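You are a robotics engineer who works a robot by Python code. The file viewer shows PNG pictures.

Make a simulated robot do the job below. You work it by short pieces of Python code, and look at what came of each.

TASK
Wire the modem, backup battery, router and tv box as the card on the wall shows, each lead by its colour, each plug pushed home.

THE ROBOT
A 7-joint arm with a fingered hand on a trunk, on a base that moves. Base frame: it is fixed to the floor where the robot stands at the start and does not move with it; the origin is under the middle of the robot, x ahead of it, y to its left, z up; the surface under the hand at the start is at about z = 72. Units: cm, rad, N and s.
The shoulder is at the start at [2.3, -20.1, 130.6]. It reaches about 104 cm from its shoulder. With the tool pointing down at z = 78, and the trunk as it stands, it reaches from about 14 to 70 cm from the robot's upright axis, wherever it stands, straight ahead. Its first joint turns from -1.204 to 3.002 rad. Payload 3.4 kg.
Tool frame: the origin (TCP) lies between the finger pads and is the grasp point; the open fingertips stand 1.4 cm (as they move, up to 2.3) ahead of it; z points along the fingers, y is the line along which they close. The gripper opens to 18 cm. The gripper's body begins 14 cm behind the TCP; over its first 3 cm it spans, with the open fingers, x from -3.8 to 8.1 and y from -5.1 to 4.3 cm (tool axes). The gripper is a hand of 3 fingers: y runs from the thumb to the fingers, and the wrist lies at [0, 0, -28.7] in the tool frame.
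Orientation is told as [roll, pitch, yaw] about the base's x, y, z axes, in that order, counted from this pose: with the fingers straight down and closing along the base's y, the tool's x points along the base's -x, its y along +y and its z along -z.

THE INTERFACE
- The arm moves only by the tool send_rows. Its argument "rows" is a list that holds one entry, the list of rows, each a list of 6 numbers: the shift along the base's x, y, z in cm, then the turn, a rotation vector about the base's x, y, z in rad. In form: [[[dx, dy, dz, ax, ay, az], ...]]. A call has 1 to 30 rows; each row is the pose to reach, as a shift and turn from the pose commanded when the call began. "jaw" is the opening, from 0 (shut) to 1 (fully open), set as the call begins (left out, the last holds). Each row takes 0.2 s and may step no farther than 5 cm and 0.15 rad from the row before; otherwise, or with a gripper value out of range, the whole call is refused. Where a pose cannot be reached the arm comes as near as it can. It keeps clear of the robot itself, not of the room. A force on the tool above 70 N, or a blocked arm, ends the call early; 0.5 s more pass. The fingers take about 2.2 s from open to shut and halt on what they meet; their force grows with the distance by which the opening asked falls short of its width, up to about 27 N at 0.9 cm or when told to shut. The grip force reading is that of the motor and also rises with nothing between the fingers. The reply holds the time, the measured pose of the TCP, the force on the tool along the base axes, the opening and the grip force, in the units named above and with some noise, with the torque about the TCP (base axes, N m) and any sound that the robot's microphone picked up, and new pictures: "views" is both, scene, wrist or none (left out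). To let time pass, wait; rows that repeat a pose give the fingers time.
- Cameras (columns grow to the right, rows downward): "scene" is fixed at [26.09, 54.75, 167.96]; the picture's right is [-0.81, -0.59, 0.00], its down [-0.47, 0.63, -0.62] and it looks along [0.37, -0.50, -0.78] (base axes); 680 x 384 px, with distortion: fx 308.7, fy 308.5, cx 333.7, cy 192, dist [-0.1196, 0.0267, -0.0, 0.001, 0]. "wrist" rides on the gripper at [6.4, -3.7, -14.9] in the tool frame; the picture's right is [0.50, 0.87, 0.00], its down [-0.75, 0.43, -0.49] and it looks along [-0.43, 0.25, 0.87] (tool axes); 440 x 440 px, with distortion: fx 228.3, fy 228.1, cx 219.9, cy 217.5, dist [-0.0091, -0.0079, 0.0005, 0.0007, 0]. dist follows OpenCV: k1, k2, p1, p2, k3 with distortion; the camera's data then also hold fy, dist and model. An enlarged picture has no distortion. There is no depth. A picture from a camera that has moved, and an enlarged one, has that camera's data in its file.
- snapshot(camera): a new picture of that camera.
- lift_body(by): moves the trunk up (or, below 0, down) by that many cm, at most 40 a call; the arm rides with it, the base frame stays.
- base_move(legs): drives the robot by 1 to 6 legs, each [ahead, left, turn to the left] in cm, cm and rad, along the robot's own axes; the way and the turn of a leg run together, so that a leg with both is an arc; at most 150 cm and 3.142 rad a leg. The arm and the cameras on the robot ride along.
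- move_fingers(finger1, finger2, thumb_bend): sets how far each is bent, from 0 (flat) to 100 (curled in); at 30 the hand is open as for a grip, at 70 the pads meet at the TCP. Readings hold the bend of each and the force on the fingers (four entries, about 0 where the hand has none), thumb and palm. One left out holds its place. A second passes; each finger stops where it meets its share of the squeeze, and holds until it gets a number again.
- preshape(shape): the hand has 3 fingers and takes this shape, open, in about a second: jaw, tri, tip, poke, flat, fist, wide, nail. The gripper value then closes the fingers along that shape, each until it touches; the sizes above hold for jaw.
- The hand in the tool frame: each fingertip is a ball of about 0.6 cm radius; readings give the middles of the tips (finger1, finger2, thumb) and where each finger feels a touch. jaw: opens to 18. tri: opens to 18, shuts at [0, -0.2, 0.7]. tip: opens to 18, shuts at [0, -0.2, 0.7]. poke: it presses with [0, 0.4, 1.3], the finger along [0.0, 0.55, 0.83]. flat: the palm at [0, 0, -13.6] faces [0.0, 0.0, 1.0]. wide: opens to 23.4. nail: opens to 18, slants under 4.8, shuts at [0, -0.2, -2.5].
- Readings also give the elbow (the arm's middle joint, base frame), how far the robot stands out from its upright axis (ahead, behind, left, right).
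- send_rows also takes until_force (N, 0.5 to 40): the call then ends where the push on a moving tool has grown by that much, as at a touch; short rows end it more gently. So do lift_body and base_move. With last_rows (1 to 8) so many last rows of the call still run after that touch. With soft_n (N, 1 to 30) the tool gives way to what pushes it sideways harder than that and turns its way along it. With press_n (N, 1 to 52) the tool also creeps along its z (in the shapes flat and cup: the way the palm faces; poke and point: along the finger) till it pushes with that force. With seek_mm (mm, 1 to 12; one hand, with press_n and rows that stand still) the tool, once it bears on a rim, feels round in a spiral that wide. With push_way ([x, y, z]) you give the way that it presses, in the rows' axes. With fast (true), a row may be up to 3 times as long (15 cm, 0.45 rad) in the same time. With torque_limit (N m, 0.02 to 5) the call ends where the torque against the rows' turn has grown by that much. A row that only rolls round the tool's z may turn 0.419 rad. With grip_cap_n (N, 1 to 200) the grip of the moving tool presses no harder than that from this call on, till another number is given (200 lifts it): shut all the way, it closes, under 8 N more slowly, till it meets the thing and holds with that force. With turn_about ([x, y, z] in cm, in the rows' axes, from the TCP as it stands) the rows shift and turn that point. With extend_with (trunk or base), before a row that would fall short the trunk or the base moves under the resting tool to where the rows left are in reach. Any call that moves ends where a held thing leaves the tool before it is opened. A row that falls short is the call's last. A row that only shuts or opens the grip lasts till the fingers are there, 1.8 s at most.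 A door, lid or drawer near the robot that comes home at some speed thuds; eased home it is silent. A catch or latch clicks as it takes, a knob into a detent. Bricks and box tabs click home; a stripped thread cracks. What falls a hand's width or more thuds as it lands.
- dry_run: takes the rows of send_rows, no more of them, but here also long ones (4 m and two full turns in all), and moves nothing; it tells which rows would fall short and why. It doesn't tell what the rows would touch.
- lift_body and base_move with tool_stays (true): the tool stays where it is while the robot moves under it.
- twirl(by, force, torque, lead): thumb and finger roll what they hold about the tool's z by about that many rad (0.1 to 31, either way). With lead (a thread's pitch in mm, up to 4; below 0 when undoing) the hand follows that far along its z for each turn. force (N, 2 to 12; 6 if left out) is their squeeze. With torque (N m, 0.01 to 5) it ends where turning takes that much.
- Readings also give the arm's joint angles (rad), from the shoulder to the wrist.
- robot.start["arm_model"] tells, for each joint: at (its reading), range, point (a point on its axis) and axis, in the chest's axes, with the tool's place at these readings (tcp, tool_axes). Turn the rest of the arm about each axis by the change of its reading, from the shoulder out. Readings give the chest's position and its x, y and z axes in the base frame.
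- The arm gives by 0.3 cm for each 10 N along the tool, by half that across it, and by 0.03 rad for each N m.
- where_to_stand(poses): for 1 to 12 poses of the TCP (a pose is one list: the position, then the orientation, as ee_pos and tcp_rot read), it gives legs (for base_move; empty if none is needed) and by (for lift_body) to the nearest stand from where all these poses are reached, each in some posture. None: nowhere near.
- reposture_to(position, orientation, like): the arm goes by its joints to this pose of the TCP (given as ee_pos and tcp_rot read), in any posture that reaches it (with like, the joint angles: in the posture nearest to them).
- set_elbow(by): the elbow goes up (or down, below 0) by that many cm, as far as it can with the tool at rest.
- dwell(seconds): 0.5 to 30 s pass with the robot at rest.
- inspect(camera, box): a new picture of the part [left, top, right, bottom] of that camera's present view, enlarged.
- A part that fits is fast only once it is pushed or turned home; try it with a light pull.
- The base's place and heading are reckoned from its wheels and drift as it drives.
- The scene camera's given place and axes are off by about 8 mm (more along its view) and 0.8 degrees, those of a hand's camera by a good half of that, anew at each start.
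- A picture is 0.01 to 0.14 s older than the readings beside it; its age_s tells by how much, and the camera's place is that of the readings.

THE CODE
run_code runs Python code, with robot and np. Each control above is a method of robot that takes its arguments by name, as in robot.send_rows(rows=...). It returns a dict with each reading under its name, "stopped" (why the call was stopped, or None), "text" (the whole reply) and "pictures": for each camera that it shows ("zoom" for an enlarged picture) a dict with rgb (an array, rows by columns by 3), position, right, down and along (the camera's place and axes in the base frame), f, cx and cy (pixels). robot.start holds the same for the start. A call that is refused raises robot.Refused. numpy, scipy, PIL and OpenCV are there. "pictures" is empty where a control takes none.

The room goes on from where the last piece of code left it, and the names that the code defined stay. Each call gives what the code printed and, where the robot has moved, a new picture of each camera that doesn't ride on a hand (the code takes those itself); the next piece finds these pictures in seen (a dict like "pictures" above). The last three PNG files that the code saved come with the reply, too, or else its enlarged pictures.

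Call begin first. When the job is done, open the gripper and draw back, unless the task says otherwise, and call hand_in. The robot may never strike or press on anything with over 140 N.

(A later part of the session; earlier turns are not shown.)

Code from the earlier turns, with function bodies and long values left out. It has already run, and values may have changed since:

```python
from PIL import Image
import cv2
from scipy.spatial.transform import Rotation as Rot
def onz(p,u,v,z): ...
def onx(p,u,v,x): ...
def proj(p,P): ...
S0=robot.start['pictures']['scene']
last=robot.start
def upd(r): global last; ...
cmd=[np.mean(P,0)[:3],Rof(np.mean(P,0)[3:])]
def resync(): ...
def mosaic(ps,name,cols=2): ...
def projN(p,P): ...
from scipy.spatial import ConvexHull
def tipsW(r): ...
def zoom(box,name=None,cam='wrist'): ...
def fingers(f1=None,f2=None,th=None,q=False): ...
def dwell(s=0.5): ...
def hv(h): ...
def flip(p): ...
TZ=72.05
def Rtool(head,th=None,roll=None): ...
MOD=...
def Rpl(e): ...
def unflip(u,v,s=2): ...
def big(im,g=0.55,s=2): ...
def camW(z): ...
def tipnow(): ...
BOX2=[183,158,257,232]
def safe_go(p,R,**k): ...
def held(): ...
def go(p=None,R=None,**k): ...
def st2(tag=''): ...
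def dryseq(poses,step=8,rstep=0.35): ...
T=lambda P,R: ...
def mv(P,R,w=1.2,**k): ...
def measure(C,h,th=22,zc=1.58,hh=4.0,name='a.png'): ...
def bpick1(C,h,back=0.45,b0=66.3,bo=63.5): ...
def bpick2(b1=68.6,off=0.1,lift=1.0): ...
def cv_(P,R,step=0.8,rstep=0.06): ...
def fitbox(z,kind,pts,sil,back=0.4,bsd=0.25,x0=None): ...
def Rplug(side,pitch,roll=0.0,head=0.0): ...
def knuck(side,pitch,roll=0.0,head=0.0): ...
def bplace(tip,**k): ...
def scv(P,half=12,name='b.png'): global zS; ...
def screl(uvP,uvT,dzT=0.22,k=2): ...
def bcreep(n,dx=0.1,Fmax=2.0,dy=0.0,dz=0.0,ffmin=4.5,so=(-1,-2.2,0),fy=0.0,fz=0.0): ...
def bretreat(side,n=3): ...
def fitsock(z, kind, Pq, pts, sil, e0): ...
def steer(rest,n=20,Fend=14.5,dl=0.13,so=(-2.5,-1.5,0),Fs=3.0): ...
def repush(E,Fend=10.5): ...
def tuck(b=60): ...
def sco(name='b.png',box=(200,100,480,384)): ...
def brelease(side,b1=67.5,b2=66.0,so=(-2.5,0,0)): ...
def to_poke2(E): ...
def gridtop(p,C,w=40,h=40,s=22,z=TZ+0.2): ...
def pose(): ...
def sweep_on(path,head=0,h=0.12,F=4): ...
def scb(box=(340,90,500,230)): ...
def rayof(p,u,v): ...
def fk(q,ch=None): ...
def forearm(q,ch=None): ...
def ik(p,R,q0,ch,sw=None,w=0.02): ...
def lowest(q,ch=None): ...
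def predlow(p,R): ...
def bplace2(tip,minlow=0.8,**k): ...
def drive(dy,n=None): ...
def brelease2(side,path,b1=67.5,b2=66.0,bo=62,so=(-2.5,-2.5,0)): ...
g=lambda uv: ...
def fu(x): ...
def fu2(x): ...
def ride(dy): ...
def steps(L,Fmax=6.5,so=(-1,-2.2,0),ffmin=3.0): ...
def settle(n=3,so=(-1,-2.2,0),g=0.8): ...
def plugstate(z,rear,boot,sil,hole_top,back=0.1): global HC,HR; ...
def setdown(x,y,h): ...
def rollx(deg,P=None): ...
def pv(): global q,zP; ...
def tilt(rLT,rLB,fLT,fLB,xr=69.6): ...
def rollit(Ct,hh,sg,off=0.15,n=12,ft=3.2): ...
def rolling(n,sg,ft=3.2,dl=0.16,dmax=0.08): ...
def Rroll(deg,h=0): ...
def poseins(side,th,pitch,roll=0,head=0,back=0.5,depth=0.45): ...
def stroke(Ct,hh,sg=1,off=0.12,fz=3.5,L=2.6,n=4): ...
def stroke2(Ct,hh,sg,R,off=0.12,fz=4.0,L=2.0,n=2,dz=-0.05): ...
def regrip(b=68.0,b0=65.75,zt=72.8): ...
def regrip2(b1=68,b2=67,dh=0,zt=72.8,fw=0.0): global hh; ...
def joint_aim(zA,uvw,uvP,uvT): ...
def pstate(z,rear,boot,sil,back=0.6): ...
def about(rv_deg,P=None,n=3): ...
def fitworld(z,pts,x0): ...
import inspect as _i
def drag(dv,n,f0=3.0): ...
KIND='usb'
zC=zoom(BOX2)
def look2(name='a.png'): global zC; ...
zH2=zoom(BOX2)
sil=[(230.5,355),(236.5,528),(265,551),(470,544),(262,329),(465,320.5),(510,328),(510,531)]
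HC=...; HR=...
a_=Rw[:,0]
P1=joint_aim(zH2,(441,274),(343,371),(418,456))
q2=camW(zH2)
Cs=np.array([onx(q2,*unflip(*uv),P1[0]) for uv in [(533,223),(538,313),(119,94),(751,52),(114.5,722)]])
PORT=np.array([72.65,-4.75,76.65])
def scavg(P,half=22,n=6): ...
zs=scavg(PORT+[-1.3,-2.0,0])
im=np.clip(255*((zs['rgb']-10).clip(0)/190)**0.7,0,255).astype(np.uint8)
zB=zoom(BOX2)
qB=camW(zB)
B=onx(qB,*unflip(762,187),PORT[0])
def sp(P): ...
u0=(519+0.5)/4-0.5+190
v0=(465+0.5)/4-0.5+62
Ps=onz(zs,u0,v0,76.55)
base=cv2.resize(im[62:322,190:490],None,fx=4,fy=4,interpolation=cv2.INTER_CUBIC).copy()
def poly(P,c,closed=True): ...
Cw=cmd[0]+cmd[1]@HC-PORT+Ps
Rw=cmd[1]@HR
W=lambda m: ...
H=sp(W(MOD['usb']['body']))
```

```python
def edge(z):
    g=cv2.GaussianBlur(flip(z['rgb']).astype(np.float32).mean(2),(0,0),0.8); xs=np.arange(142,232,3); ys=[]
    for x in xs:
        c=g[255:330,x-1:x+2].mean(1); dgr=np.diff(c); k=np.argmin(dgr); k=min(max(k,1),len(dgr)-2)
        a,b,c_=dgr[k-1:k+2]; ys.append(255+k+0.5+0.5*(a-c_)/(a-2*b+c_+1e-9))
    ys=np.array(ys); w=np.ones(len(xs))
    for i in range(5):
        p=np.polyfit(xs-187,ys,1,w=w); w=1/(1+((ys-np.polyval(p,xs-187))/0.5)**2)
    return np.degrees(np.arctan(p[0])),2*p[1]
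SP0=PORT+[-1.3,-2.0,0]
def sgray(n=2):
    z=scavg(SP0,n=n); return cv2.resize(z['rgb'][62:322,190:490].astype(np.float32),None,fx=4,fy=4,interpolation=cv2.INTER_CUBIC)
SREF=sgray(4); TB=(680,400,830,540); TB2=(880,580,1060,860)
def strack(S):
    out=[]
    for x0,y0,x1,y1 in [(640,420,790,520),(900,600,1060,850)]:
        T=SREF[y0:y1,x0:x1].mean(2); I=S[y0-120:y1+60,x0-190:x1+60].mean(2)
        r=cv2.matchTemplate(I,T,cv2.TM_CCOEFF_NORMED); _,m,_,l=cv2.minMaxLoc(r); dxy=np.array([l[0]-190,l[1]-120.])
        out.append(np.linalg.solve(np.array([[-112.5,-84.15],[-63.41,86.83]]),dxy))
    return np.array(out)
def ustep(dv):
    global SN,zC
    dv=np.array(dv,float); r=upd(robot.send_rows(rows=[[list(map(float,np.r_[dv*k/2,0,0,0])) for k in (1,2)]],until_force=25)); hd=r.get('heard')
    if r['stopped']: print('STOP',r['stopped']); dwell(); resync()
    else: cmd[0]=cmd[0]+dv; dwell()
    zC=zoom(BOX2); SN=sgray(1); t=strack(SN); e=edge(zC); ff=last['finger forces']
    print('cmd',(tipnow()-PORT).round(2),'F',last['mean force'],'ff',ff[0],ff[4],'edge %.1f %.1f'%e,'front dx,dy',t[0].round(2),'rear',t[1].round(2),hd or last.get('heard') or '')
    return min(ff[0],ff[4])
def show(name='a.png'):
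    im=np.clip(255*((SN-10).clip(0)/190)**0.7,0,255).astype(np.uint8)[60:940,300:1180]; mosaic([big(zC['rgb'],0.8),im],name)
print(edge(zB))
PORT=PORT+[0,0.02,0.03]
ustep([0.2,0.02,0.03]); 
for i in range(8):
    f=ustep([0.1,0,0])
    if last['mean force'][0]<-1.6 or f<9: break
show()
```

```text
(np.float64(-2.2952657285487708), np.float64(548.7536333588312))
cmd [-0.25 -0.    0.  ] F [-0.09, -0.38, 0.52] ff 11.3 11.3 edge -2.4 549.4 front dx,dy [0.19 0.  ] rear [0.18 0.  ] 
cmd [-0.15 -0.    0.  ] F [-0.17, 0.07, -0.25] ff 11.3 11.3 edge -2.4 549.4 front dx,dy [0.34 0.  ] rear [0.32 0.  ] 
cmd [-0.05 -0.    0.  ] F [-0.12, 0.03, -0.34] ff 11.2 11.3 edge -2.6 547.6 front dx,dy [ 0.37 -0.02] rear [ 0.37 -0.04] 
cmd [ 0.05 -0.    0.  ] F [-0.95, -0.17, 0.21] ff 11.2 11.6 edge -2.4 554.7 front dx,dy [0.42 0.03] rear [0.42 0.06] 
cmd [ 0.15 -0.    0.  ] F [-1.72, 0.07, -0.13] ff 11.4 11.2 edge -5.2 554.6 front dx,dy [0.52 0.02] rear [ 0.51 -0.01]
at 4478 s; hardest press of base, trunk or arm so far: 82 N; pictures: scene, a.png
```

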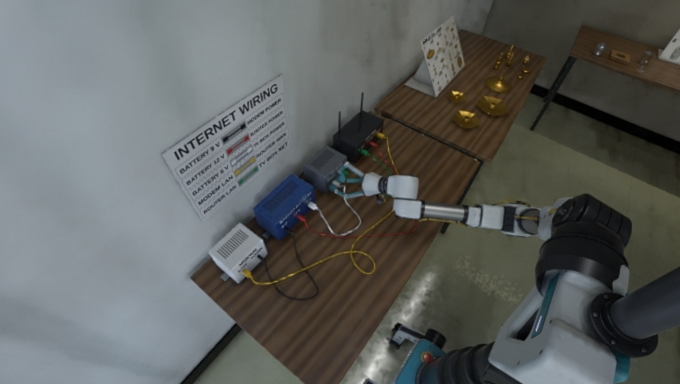

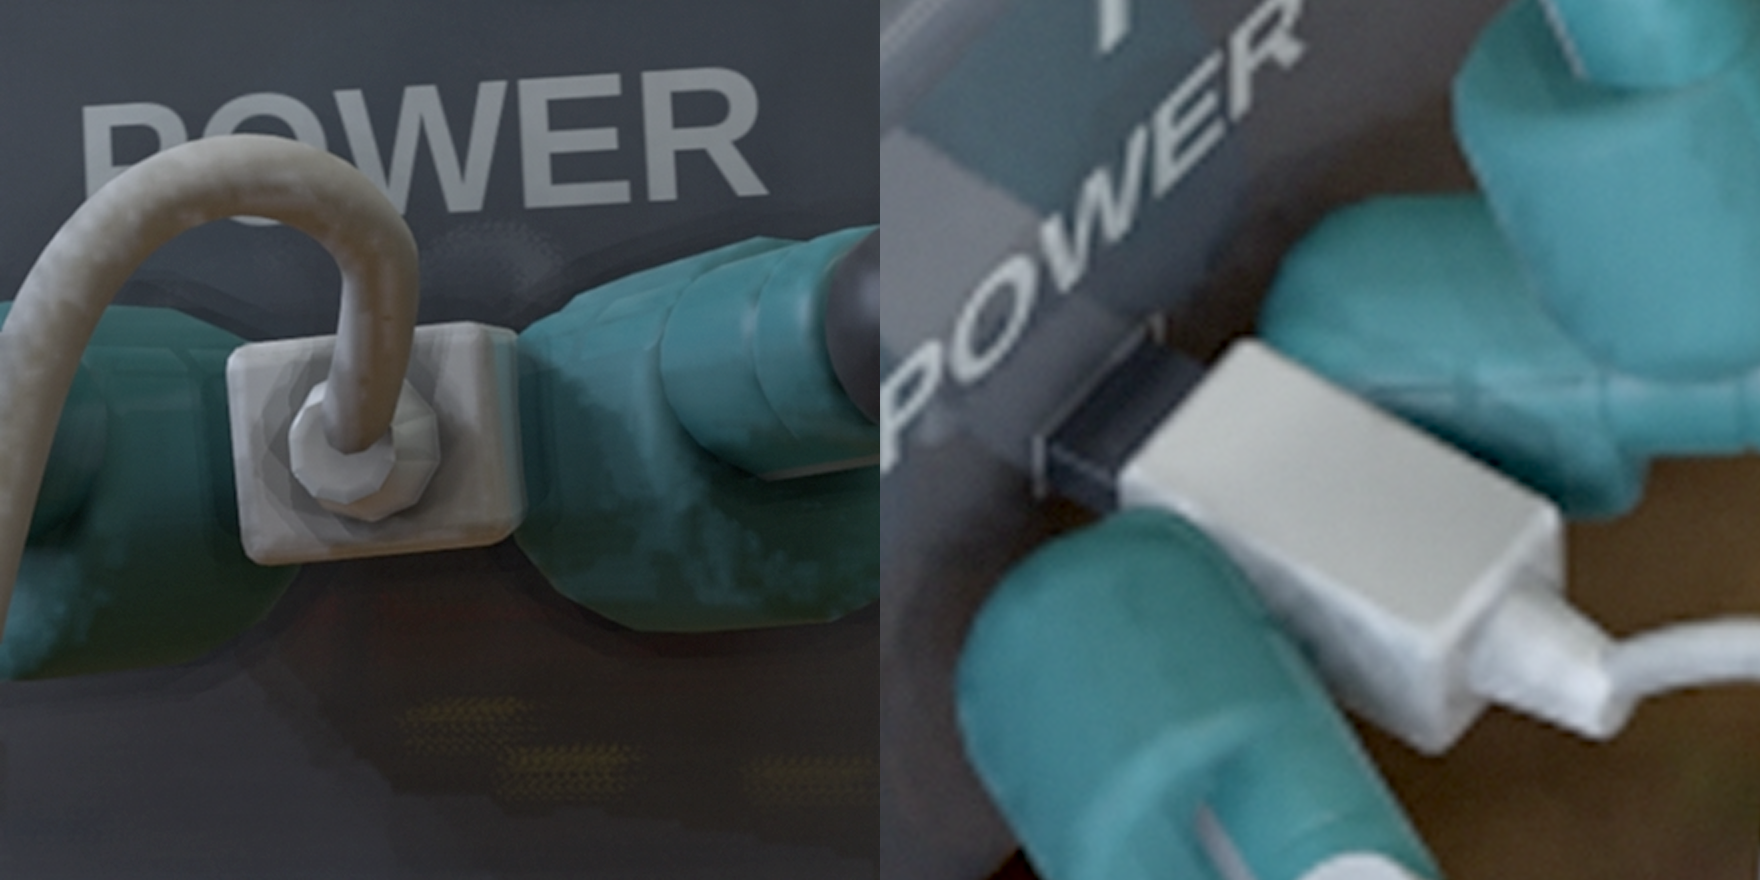

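```python
for dv in ([0.03,0.06,0],[0.07,0.05,0],[0.1,0.04,0],[0.1,0.03,0]):
    f=ustep(dv)
    if f<9 or edge(zC)[0]<-8: break
show(); st2()
```

```text
cmd [0.18 0.06 0.  ] F [-2.08, -0.77, 0.4] ff 11.3 11.7 edge -6.1 561.2 front dx,dy [0.52 0.04] rear [0.5  0.05] 
cmd [0.25 0.11 0.  ] F [-2.31, -0.62, -0.24] ff 11.2 12.0 edge -6.6 555.5 front dx,dy [0.57 0.04] rear [0.57 0.02] 
cmd [0.35 0.15 0.  ] F [-3.61, -2.06, 0.5] ff 4.8 7.8 edge 4.1 521.6 front dx,dy [ 0.67 -0.1 ] rear [ 0.7  -0.45] 
 z 77.39 F [-3.61, -2.06, 0.5] ff 4.8 7.8 tipz [76.8  76.34] q 0.08 tips [0.96, 0.94, 0.77] [-0.06, -1.29, 1.06]
at 4482 s; hardest press of base, trunk or arm so far: 82 N; pictures: scene, a.png
```

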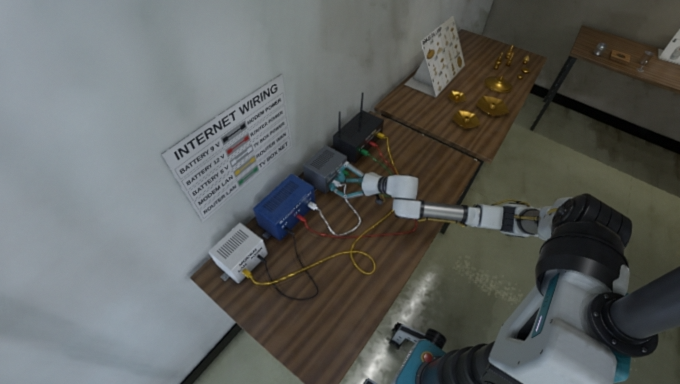

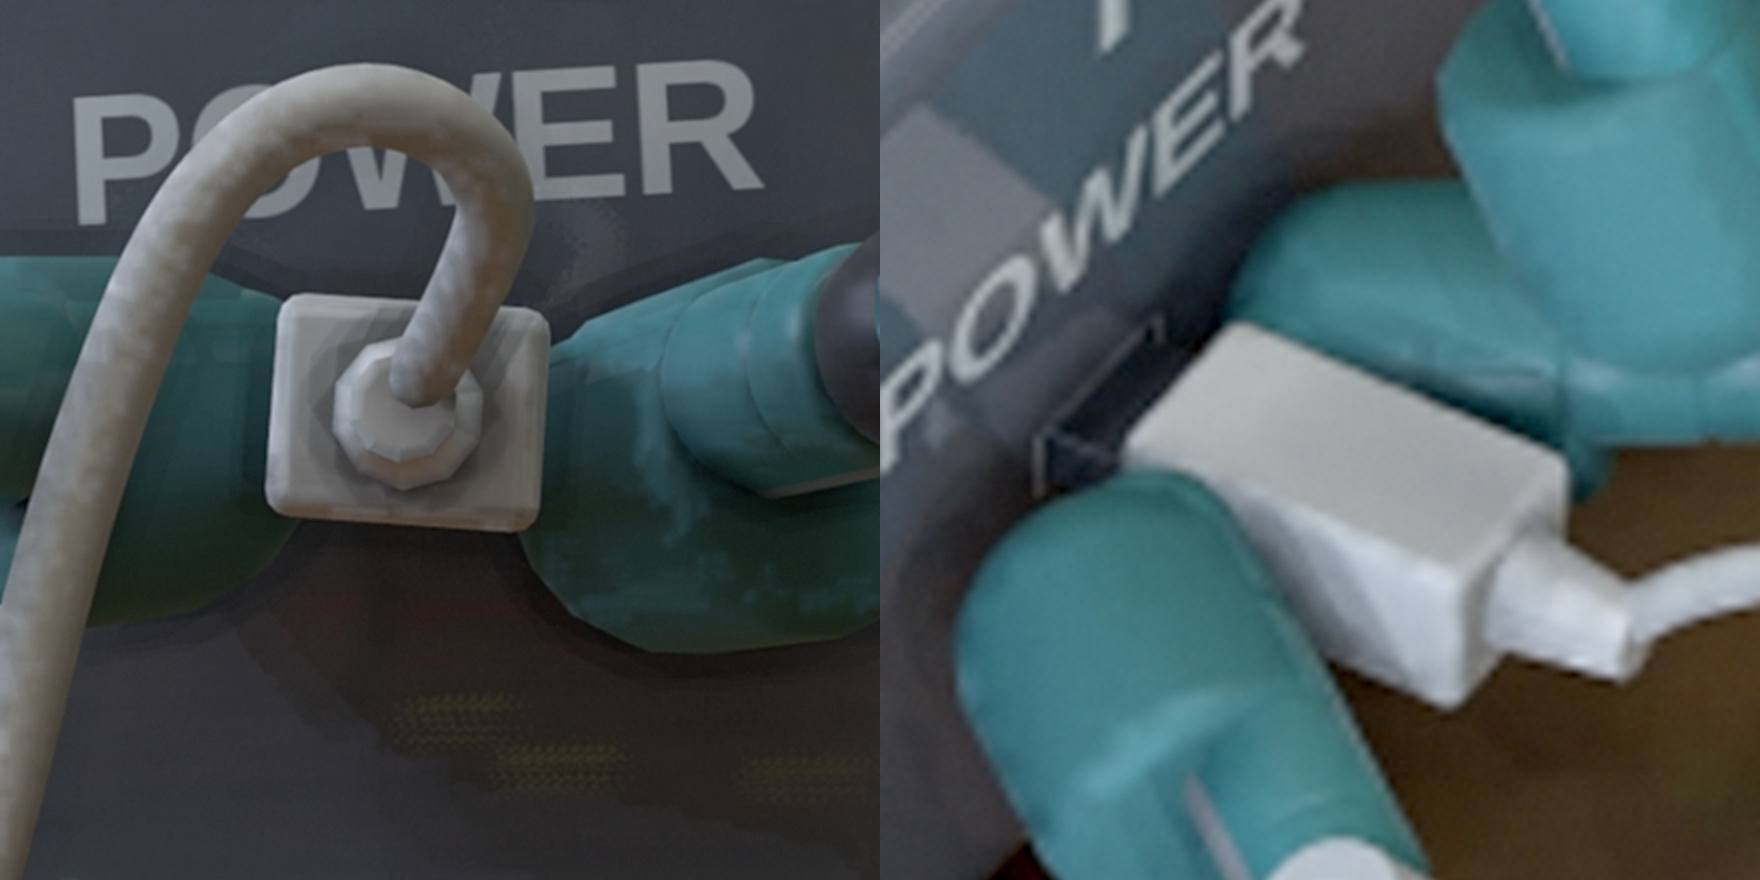

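```python
go(cmd[0]+[-0.9,-0.1,0],step=0.5,quiet=True)
hh=np.radians(3)
ok=cv_(np.array([66.5,-4.5,74.6]),Rtool(hh,np.radians(58)),step=1.0,rstep=0.06); dwell(); st2('out'); print(last.get('touch'),last['bend'])
zH=zoom(BOX2); mosaic([big(zH['rgb'],0.8),cv2.resize(scv(cmd[0]+[0.5,-2.2,-1],8,None),(880,880))],'a.png')
```

```text
out z 75.65 F [0.26, -0.34, 0.32] ff 7.2 7.2 tipz [73.79 75.09] q 0.07 tips [2.08, 0.45, 0.98] [-0.04, -0.6, 0.63]
[[1.79, 0.33, 0.94], None, [0.43, -0.39, 0.74]] [63.0, 74.0, 72.0]
at 4486 s; hardest press of base, trunk or arm so far: 82 N; pictures: scene, a.png
```

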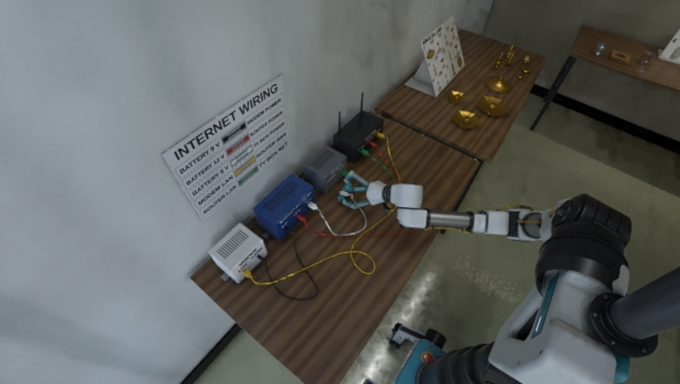

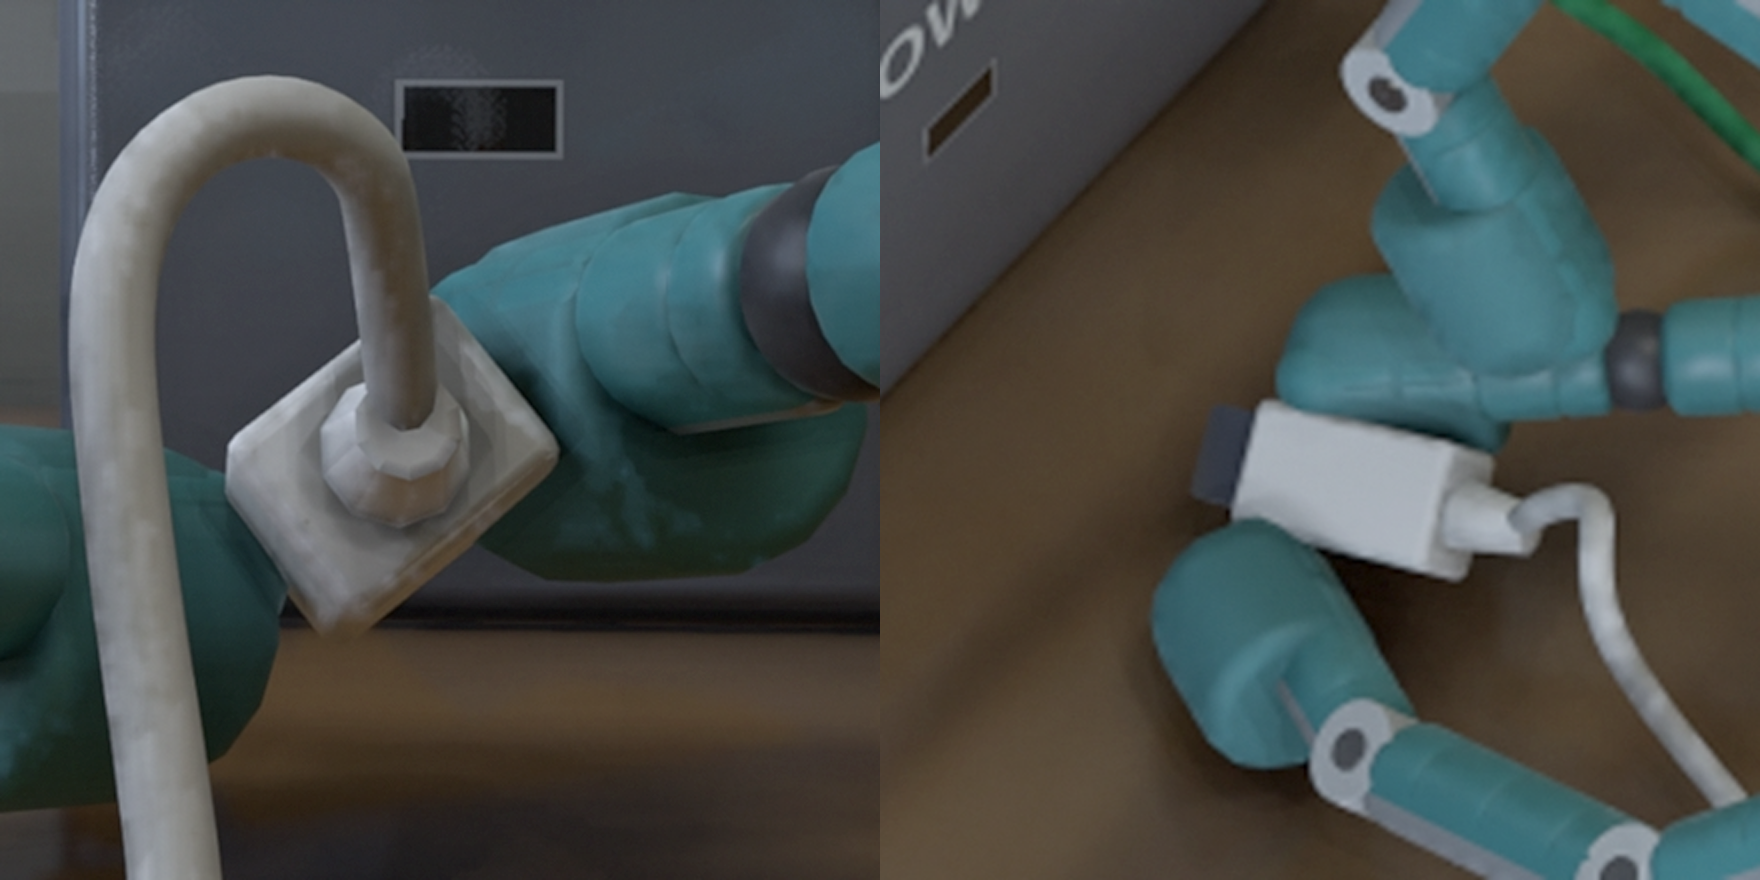

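```python
P=tipsW(last)[[0,2]].mean(0); R=Rot.from_euler('x',np.radians(20)).as_matrix()@Rtool(np.radians(-3),np.radians(52))
t=cmd[1].T@(P-cmd[0]); p=np.array([65.5,-4.0,73.9])-R@t
print('corners',[(p+R@np.array([x,y,-14]))[2].round(1) for x in(-3.8,8.1) for y in (-5.1,4.3)],predlow(p,R))
r=safe_go(p,R,step=0.8,rstep=0.12,quiet=True,until_force=4); dwell(); st2()
for i in range(8):
    if not held() or tipsW(last)[[0,2],2].min()<73.1 or last['mean force'][2]>0.8: break
    go(cmd[0]-[0,0,0.15],quiet=True); dwell()
st2('low')
zH=zoom(BOX2); mosaic([big(zH['rgb'],0.8),cv2.resize(scv(cmd[0]+[0.5,-2.2,-1],8,None),(880,880))],'a.png')
```

```text
corners [np.float64(81.5), np.float64(87.7), np.float64(76.0), np.float64(82.2)] (np.float64(12.9), np.float64(1.89), np.float64(0.0))
 z 74.88 F [0.06, -0.06, -0.13] ff 7.2 7.2 tipz [73.64 74.13] q 0.12 tips [2.08, 0.45, 0.98] [-0.04, -0.6, 0.63]
low z 74.24 F [0.07, 0.04, -0.41] ff 7.2 7.2 tipz [73.   73.49] q 0.04 tips [2.08, 0.45, 0.98] [-0.04, -0.6, 0.63]
at 4492 s; hardest press of base, trunk or arm so far: 82 N; pictures: scene, a.png
```

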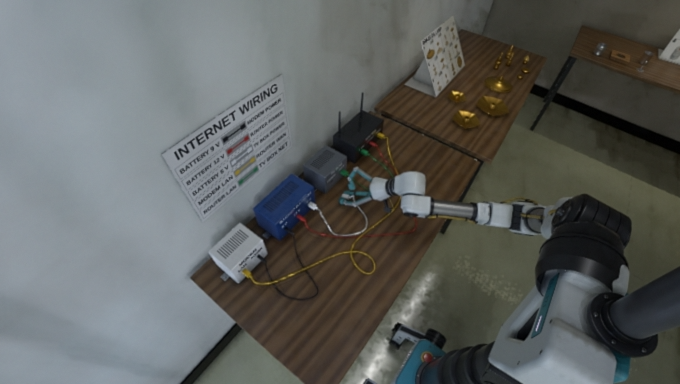

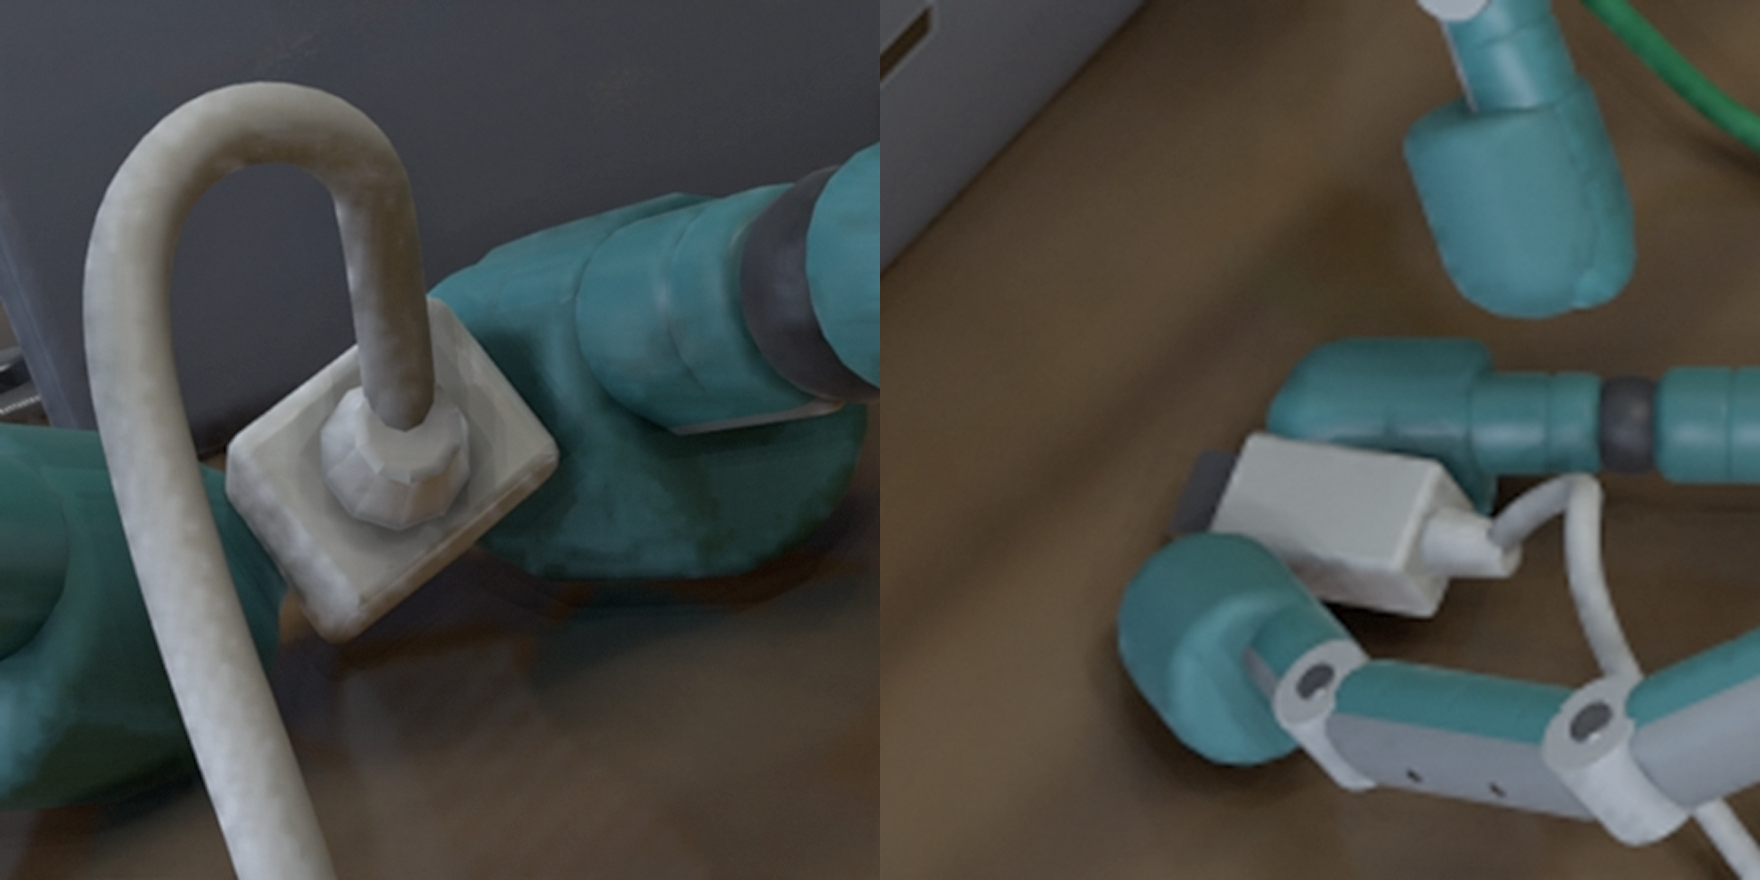

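```python
go(cmd[0]+[0,0,0.1],quiet=True)
fingers(63,None,66.5); dwell(); st2('open')
im1=big(zoom(BOX2)['rgb'],0.8)
go(cmd[0]+[0,0,3.0],step=0.4,quiet=True); dwell(); resync(); fingers(60,None,60.1,q=True)
CF=np.array([65.2,-4.0,TZ]); hh=np.radians(3)
zM=measure(CF,hh,th=35,zc=1.28); Image.fromarray(im1).save('b.png')
```

```text
tips [[2.01, 1.18, 0.78], [-1.39, 0.73, -4.56], [0.07, -1.44, 0.75]] bend [63.0, 74.0, 67.0] ff [0.1, 0.1, 0.0, 0.1, 0.0, 0.0] F [-0.8, -0.1, -0.6] None
open z 74.32 F [0.36, 0.13, 0.44] ff 0.0 0.0 tipz [73.64 72.82] q None tips [1.94, 1.04, 0.81] [-0.04, -1.61, 0.76]
at 4500 s; hardest press of base, trunk or arm so far: 82 N; pictures: scene, a.png, b.png
```

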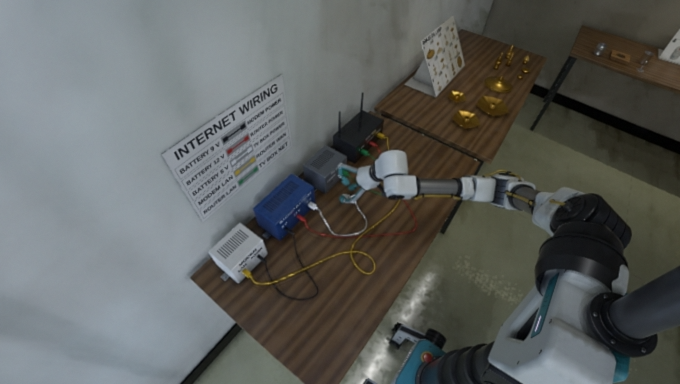

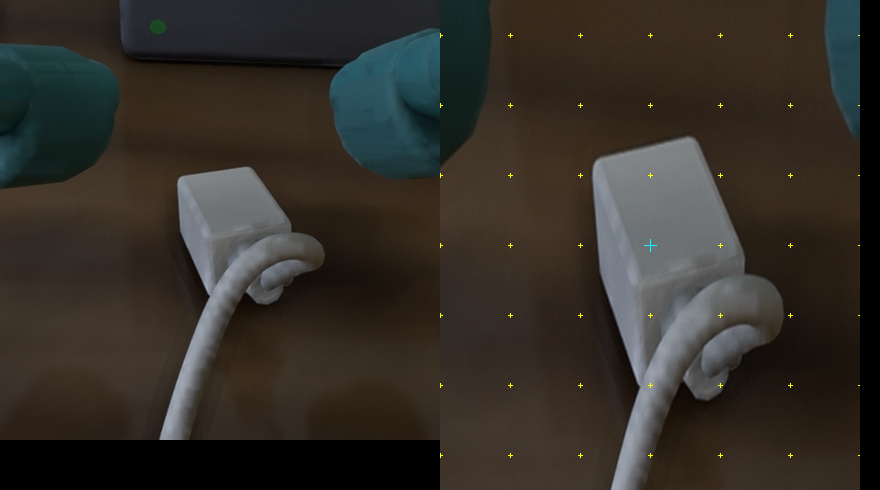

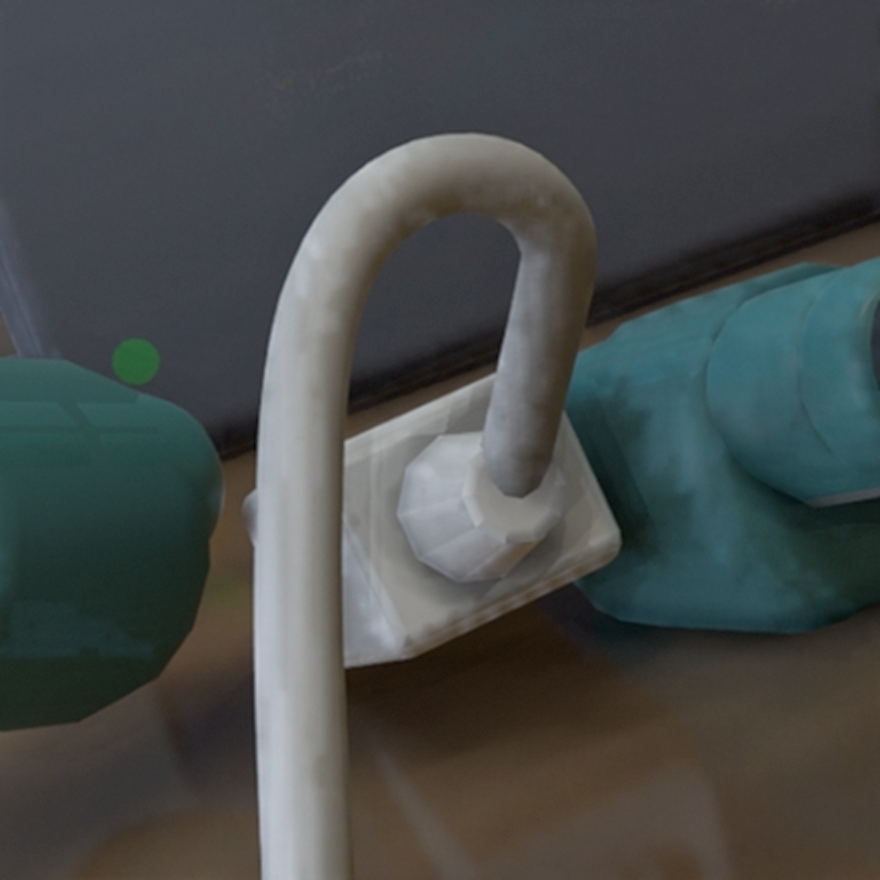

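```python
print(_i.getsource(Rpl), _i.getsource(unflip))
Cw,Rw=fitworld(zM,[((1.35,.76,.62),(358,357)),((1.35,-.76,.62),(498,335)),((-1.35,-.76,.62),(580,450)),((-1.35,.76,.62),(422,474)),((-1.35,.76,-.62),(422,594)),((1.35,.76,-.62),(366,456))],np.array([65.2,-4.2,73,0,0.25,0.35]))
Image.fromarray(big(zM['rgb'],0.8)).save('a.png')
```

```text
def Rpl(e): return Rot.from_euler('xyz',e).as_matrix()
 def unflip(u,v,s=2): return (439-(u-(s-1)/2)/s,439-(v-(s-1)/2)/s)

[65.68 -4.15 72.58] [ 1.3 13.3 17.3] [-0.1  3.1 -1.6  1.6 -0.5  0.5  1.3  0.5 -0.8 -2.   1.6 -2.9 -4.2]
at 4500 s; hardest press of base, trunk or arm so far: 82 N; pictures: a.png
```

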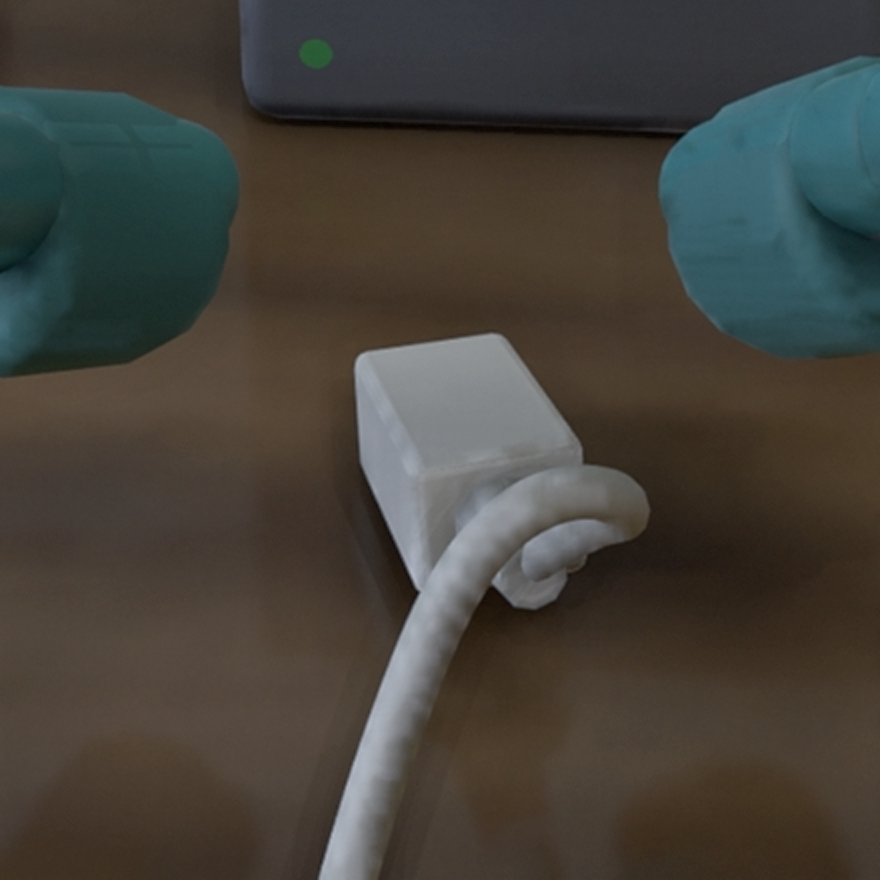

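```python
CF=np.array([65.07,-4.22,TZ]); hh=np.radians(17.3); TH=np.radians(51)
mv(CF+[0,0,5.0],Rtool(hh)); 
bpick1(CF,hh,back=0.15,b0=65.0,bo=63.5); print(lowest(last['joint angles']))
```

```text
down z 74.69 F [-0.32, 0.06, -0.03] ff 0.0 0.0 tipz [73.27 73.43] q None tips [2.1, 1.15, 0.73] [-0.04, -2.15, 0.71]
near z 74.7 F [0.24, 0.14, -0.26] ff 0.0 0.0 tipz [73.47 73.47] q None tips [1.59, 0.9, 0.82] [0.02, -1.82, 0.8]
13.6
at 4507 s; hardest press of base, trunk or arm so far: 82 N; pictures: scene, a.png
```

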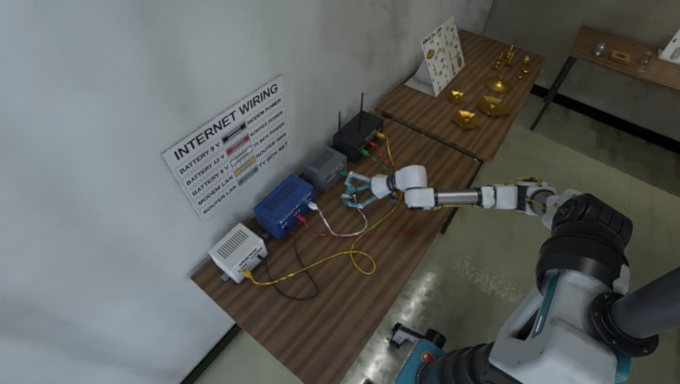

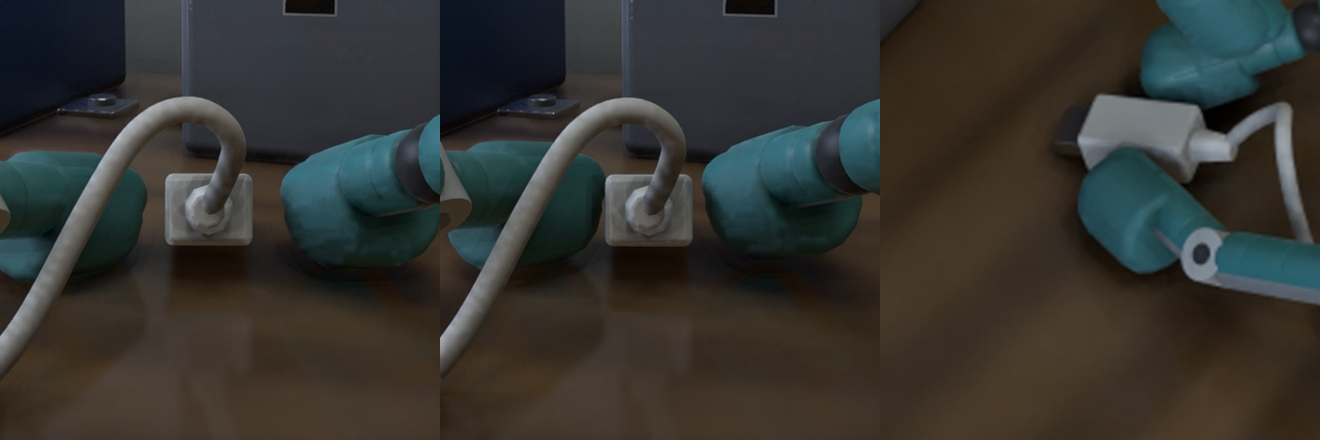

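```python
go(cmd[0]+0.07*hv(hh)[1],quiet=True); dwell()
for i in range(30):
    zt=tipsW(last)[[0,2],2].mean()
    if zt<72.9 or max(last['finger forces'])>0.35 or last['mean force'][2]>0.9: break
    go(cmd[0]-[0,0,0.1 if zt>73.2 else 0.045],quiet=True); dwell()
st2('ready %d'%i); print(last.get('touch'))
z=zoom(BOX2); mosaic([big(z['rgb'],0.8),cv2.resize(scv(CF+[0,-2.2,1],8,None),(880,880))],'a.png')
```

```text
ready 9 z 74.09 F [0.05, -0.18, 0.16] ff 0.1 0.1 tipz [72.86 72.86] q None tips [1.59, 0.9, 0.82] [0.02, -1.82, 0.8]
None
at 4516 s; hardest press of base, trunk or arm so far: 82 N; pictures: scene, a.png
```

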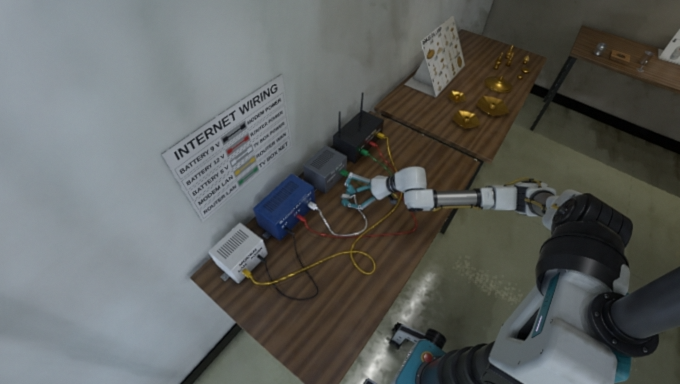

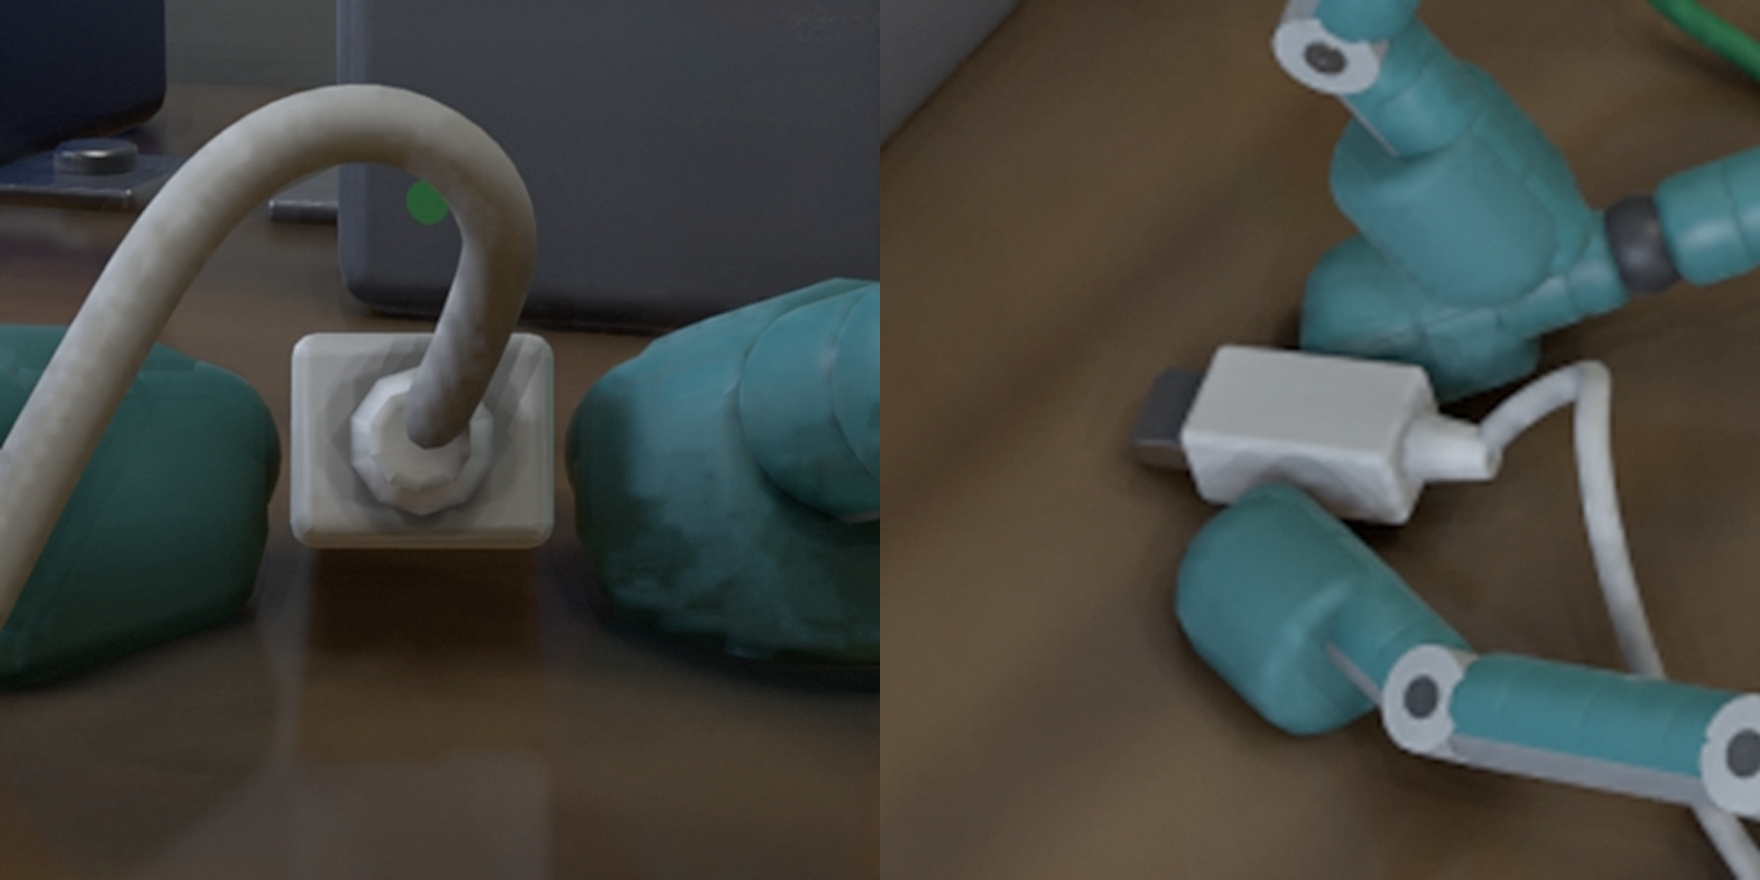

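```python
go(cmd[0]+0.45*hv(hh)[0],step=0.15,quiet=True); dwell(); st2('fw')
fingers(67,None,67.05); dwell(); st2('shut'); print(last.get('touch'),last['bend'])
if held():
    go(cmd[0]+[0,0,1.2],step=0.25,quiet=True); dwell(1); st2('up')
    hh=np.radians(3); cv_(np.array([68.0,-5.3,74.3]),Rtool(hh,np.radians(56))); dwell(2); st2(); print(last.get('touch'),last['bend'])
zH=zoom(BOX2); mosaic([big(zH['rgb'],0.8),cv2.resize(scv(cmd[0]+[0.5,-2.2,-1],8,None),(880,880))],'a.png')
```

```text
fw z 74.16 F [0.23, -0.33, 0.13] ff 0.0 0.0 tipz [72.93 72.93] q None tips [1.59, 0.9, 0.82] [0.02, -1.82, 0.8]
tips [[1.12, 0.75, 0.7], [-1.39, 0.73, -4.56], [0.05, -1.42, 0.67]] bend [67.0, 74.0, 67.0] ff [5.3, 0.1, 0.1, 0.0, 5.3, 0.1] F [0.0, -0.7, -0.6] None
shut z 74.15 F [0.05, 0.22, -0.49] ff 5.5 5.5 tipz [73.25 73.14] q -0.0 tips [1.12, 0.75, 0.7] [0.05, -1.42, 0.67]
[[0.9, 0.37, 0.69], None, [0.2, -1.12, 0.69]] [67.0, 74.0, 66.0]
up z 75.28 F [-0.01, 0.01, -0.05] ff 5.6 5.5 tipz [74.38 74.27] q -0.03 tips [1.12, 0.75, 0.7] [0.05, -1.42, 0.67]
 z 75.25 F [-0.15, -0.01, 0.03] ff 5.4 5.5 tipz [74.37 74.25] q -0.02 tips [1.12, 0.75, 0.7] [0.05, -1.42, 0.67]
[[0.93, 0.45, 0.72], None, [0.24, -1.05, 0.64]] [67.0, 74.0, 66.0]
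at 4525 s; hardest press of base, trunk or arm so far: 82 N; pictures: scene, a.png
```

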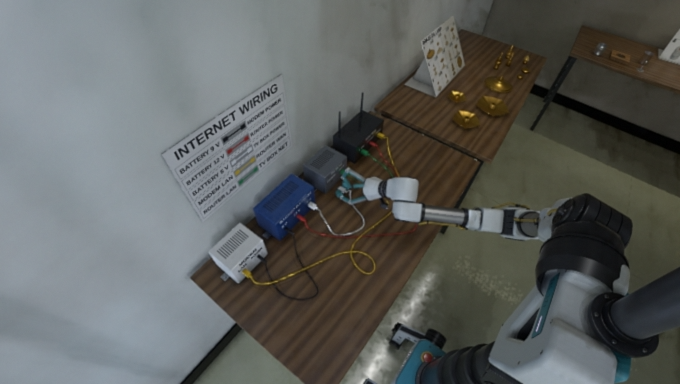

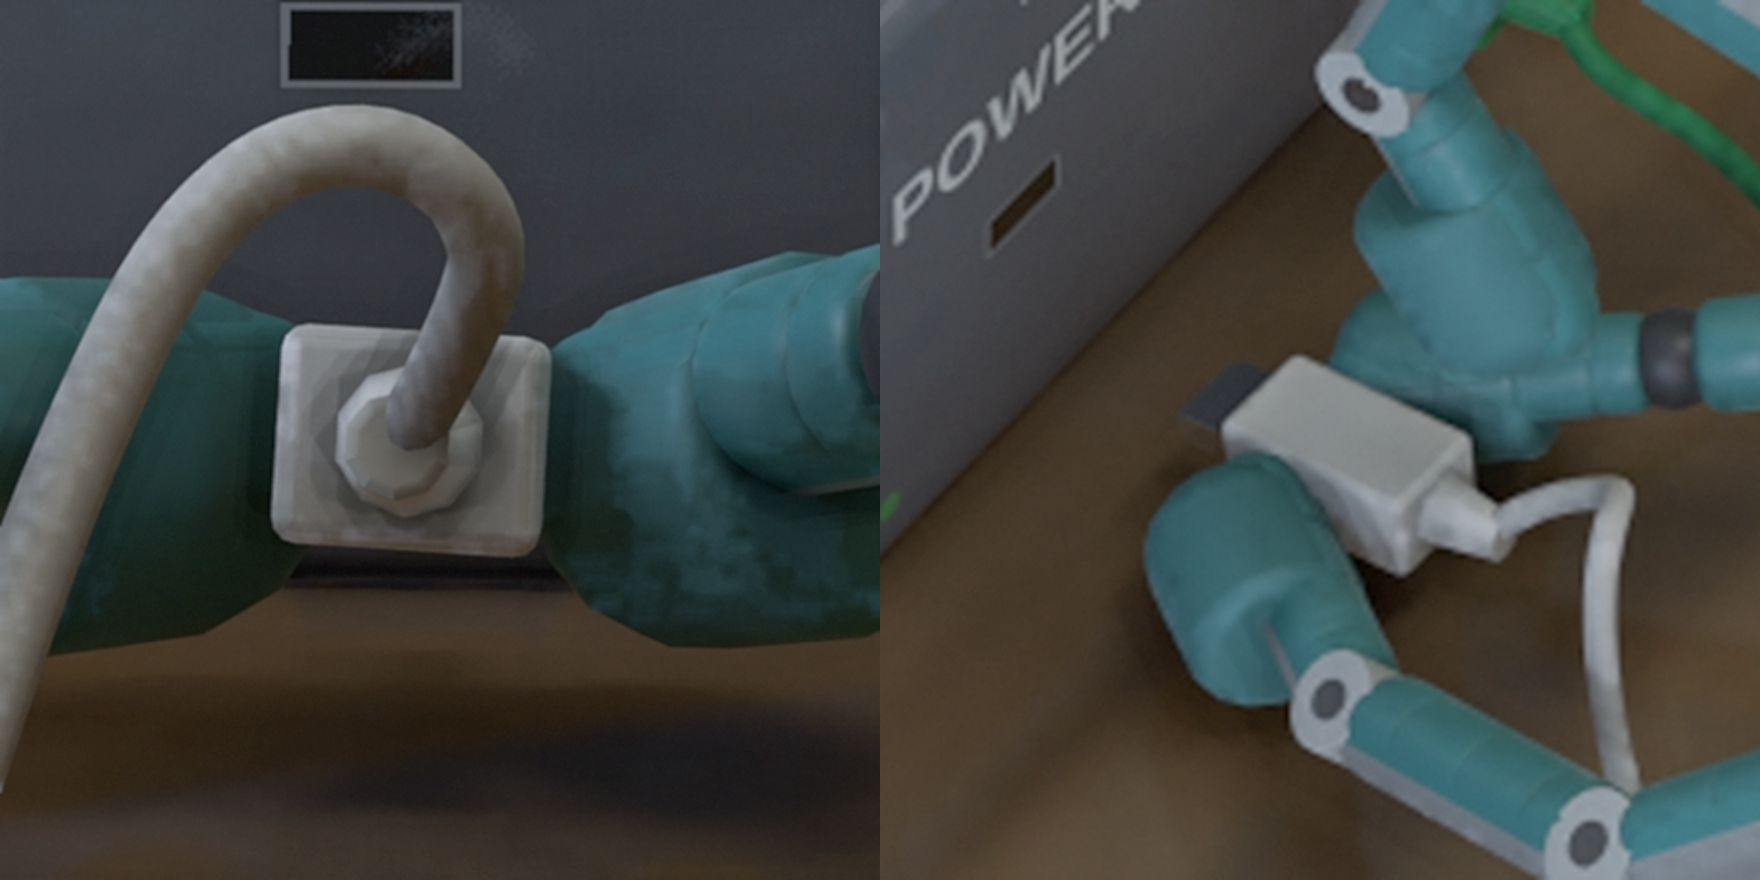

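```python
sil=[(280.5,350),(272,518),(297,543.5),(512,558),(303,324),(523,337),(551,362),(541.5,533)]
HC,HR=fitbox(zH,KIND,[((-1.38,0,0),(411,441)),((-2.36,0,0),(396.5,447))],[('body',p) for p in sil],back=0.0,bsd=0.15,x0=np.array([0.0,0,0,-np.pi/2,0,0]))
Rw=cmd[1]@HR; a_=Rw[:,0]
print('yaw %.1f pitchdown %.1f roll %.1f'%(np.degrees(np.arctan2(a_[1],a_[0])),np.degrees(-np.arcsin(a_[2])),np.degrees(np.arcsin(Rw[2,1]))), cmd[0]+cmd[1]@HC)
PITCH=np.radians(0.3); PROLL=0.0
go(cmd[0]+[0,0,0.8],step=0.4,quiet=True)
ok=bplace2(PORT+[-1.6,0,-1.3]) and bplace2(PORT+[-0.4,0,-1.3],step=0.3); dwell(1)
zH2=zoom(BOX2); print(edge(zH2)); mosaic([big(zH2['rgb'],0.8),cv2.resize(scv(PORT+[-1.5,-2.2,-0.6],6,None),(880,880))],'a.png')
```

```text
in hand: offset [-0.13 -0.08  0.1 ] roll,pitch,yaw [-1.528, 0.237, -0.06] res [0.7, 0.0, -0.5, 0.1, 0.4, -0.3, 0.2, 0.8, 0.7, 0.5, -0.3, 0.3, 1.0, 0.2, -0.5] sd [0.096, 0.008, 0.038, 0.009, 0.017, 0.007]
yaw -0.4 pitchdown 8.6 roll 2.7 [67.87 -5.36 74.44]
pred (np.float64(7.7), np.float64(1.76), np.float64(0.0)) now 7.4 [0.103, 0.531, -0.408, 1.759, -0.192, -0.599, -0.325] tip-port [-1.6 -0.  -1.3] [0.22, 0.03, 0.13] [1.52, 23.79, 120.98]
pred (np.float64(7.8), np.float64(1.74), np.float64(0.0)) now 7.5 [0.136, 0.525, -0.421, 1.728, -0.18, -0.595, -0.33] tip-port [-0.4 -0.  -1.3] [-0.03, -0.47, -0.16] [1.53, 23.8, 120.98]
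(np.float64(3.9268963183552246), np.float64(547.7655252879692))
at 4531 s; hardest press of base, trunk or arm so far: 82 N; pictures: scene, a.png
```

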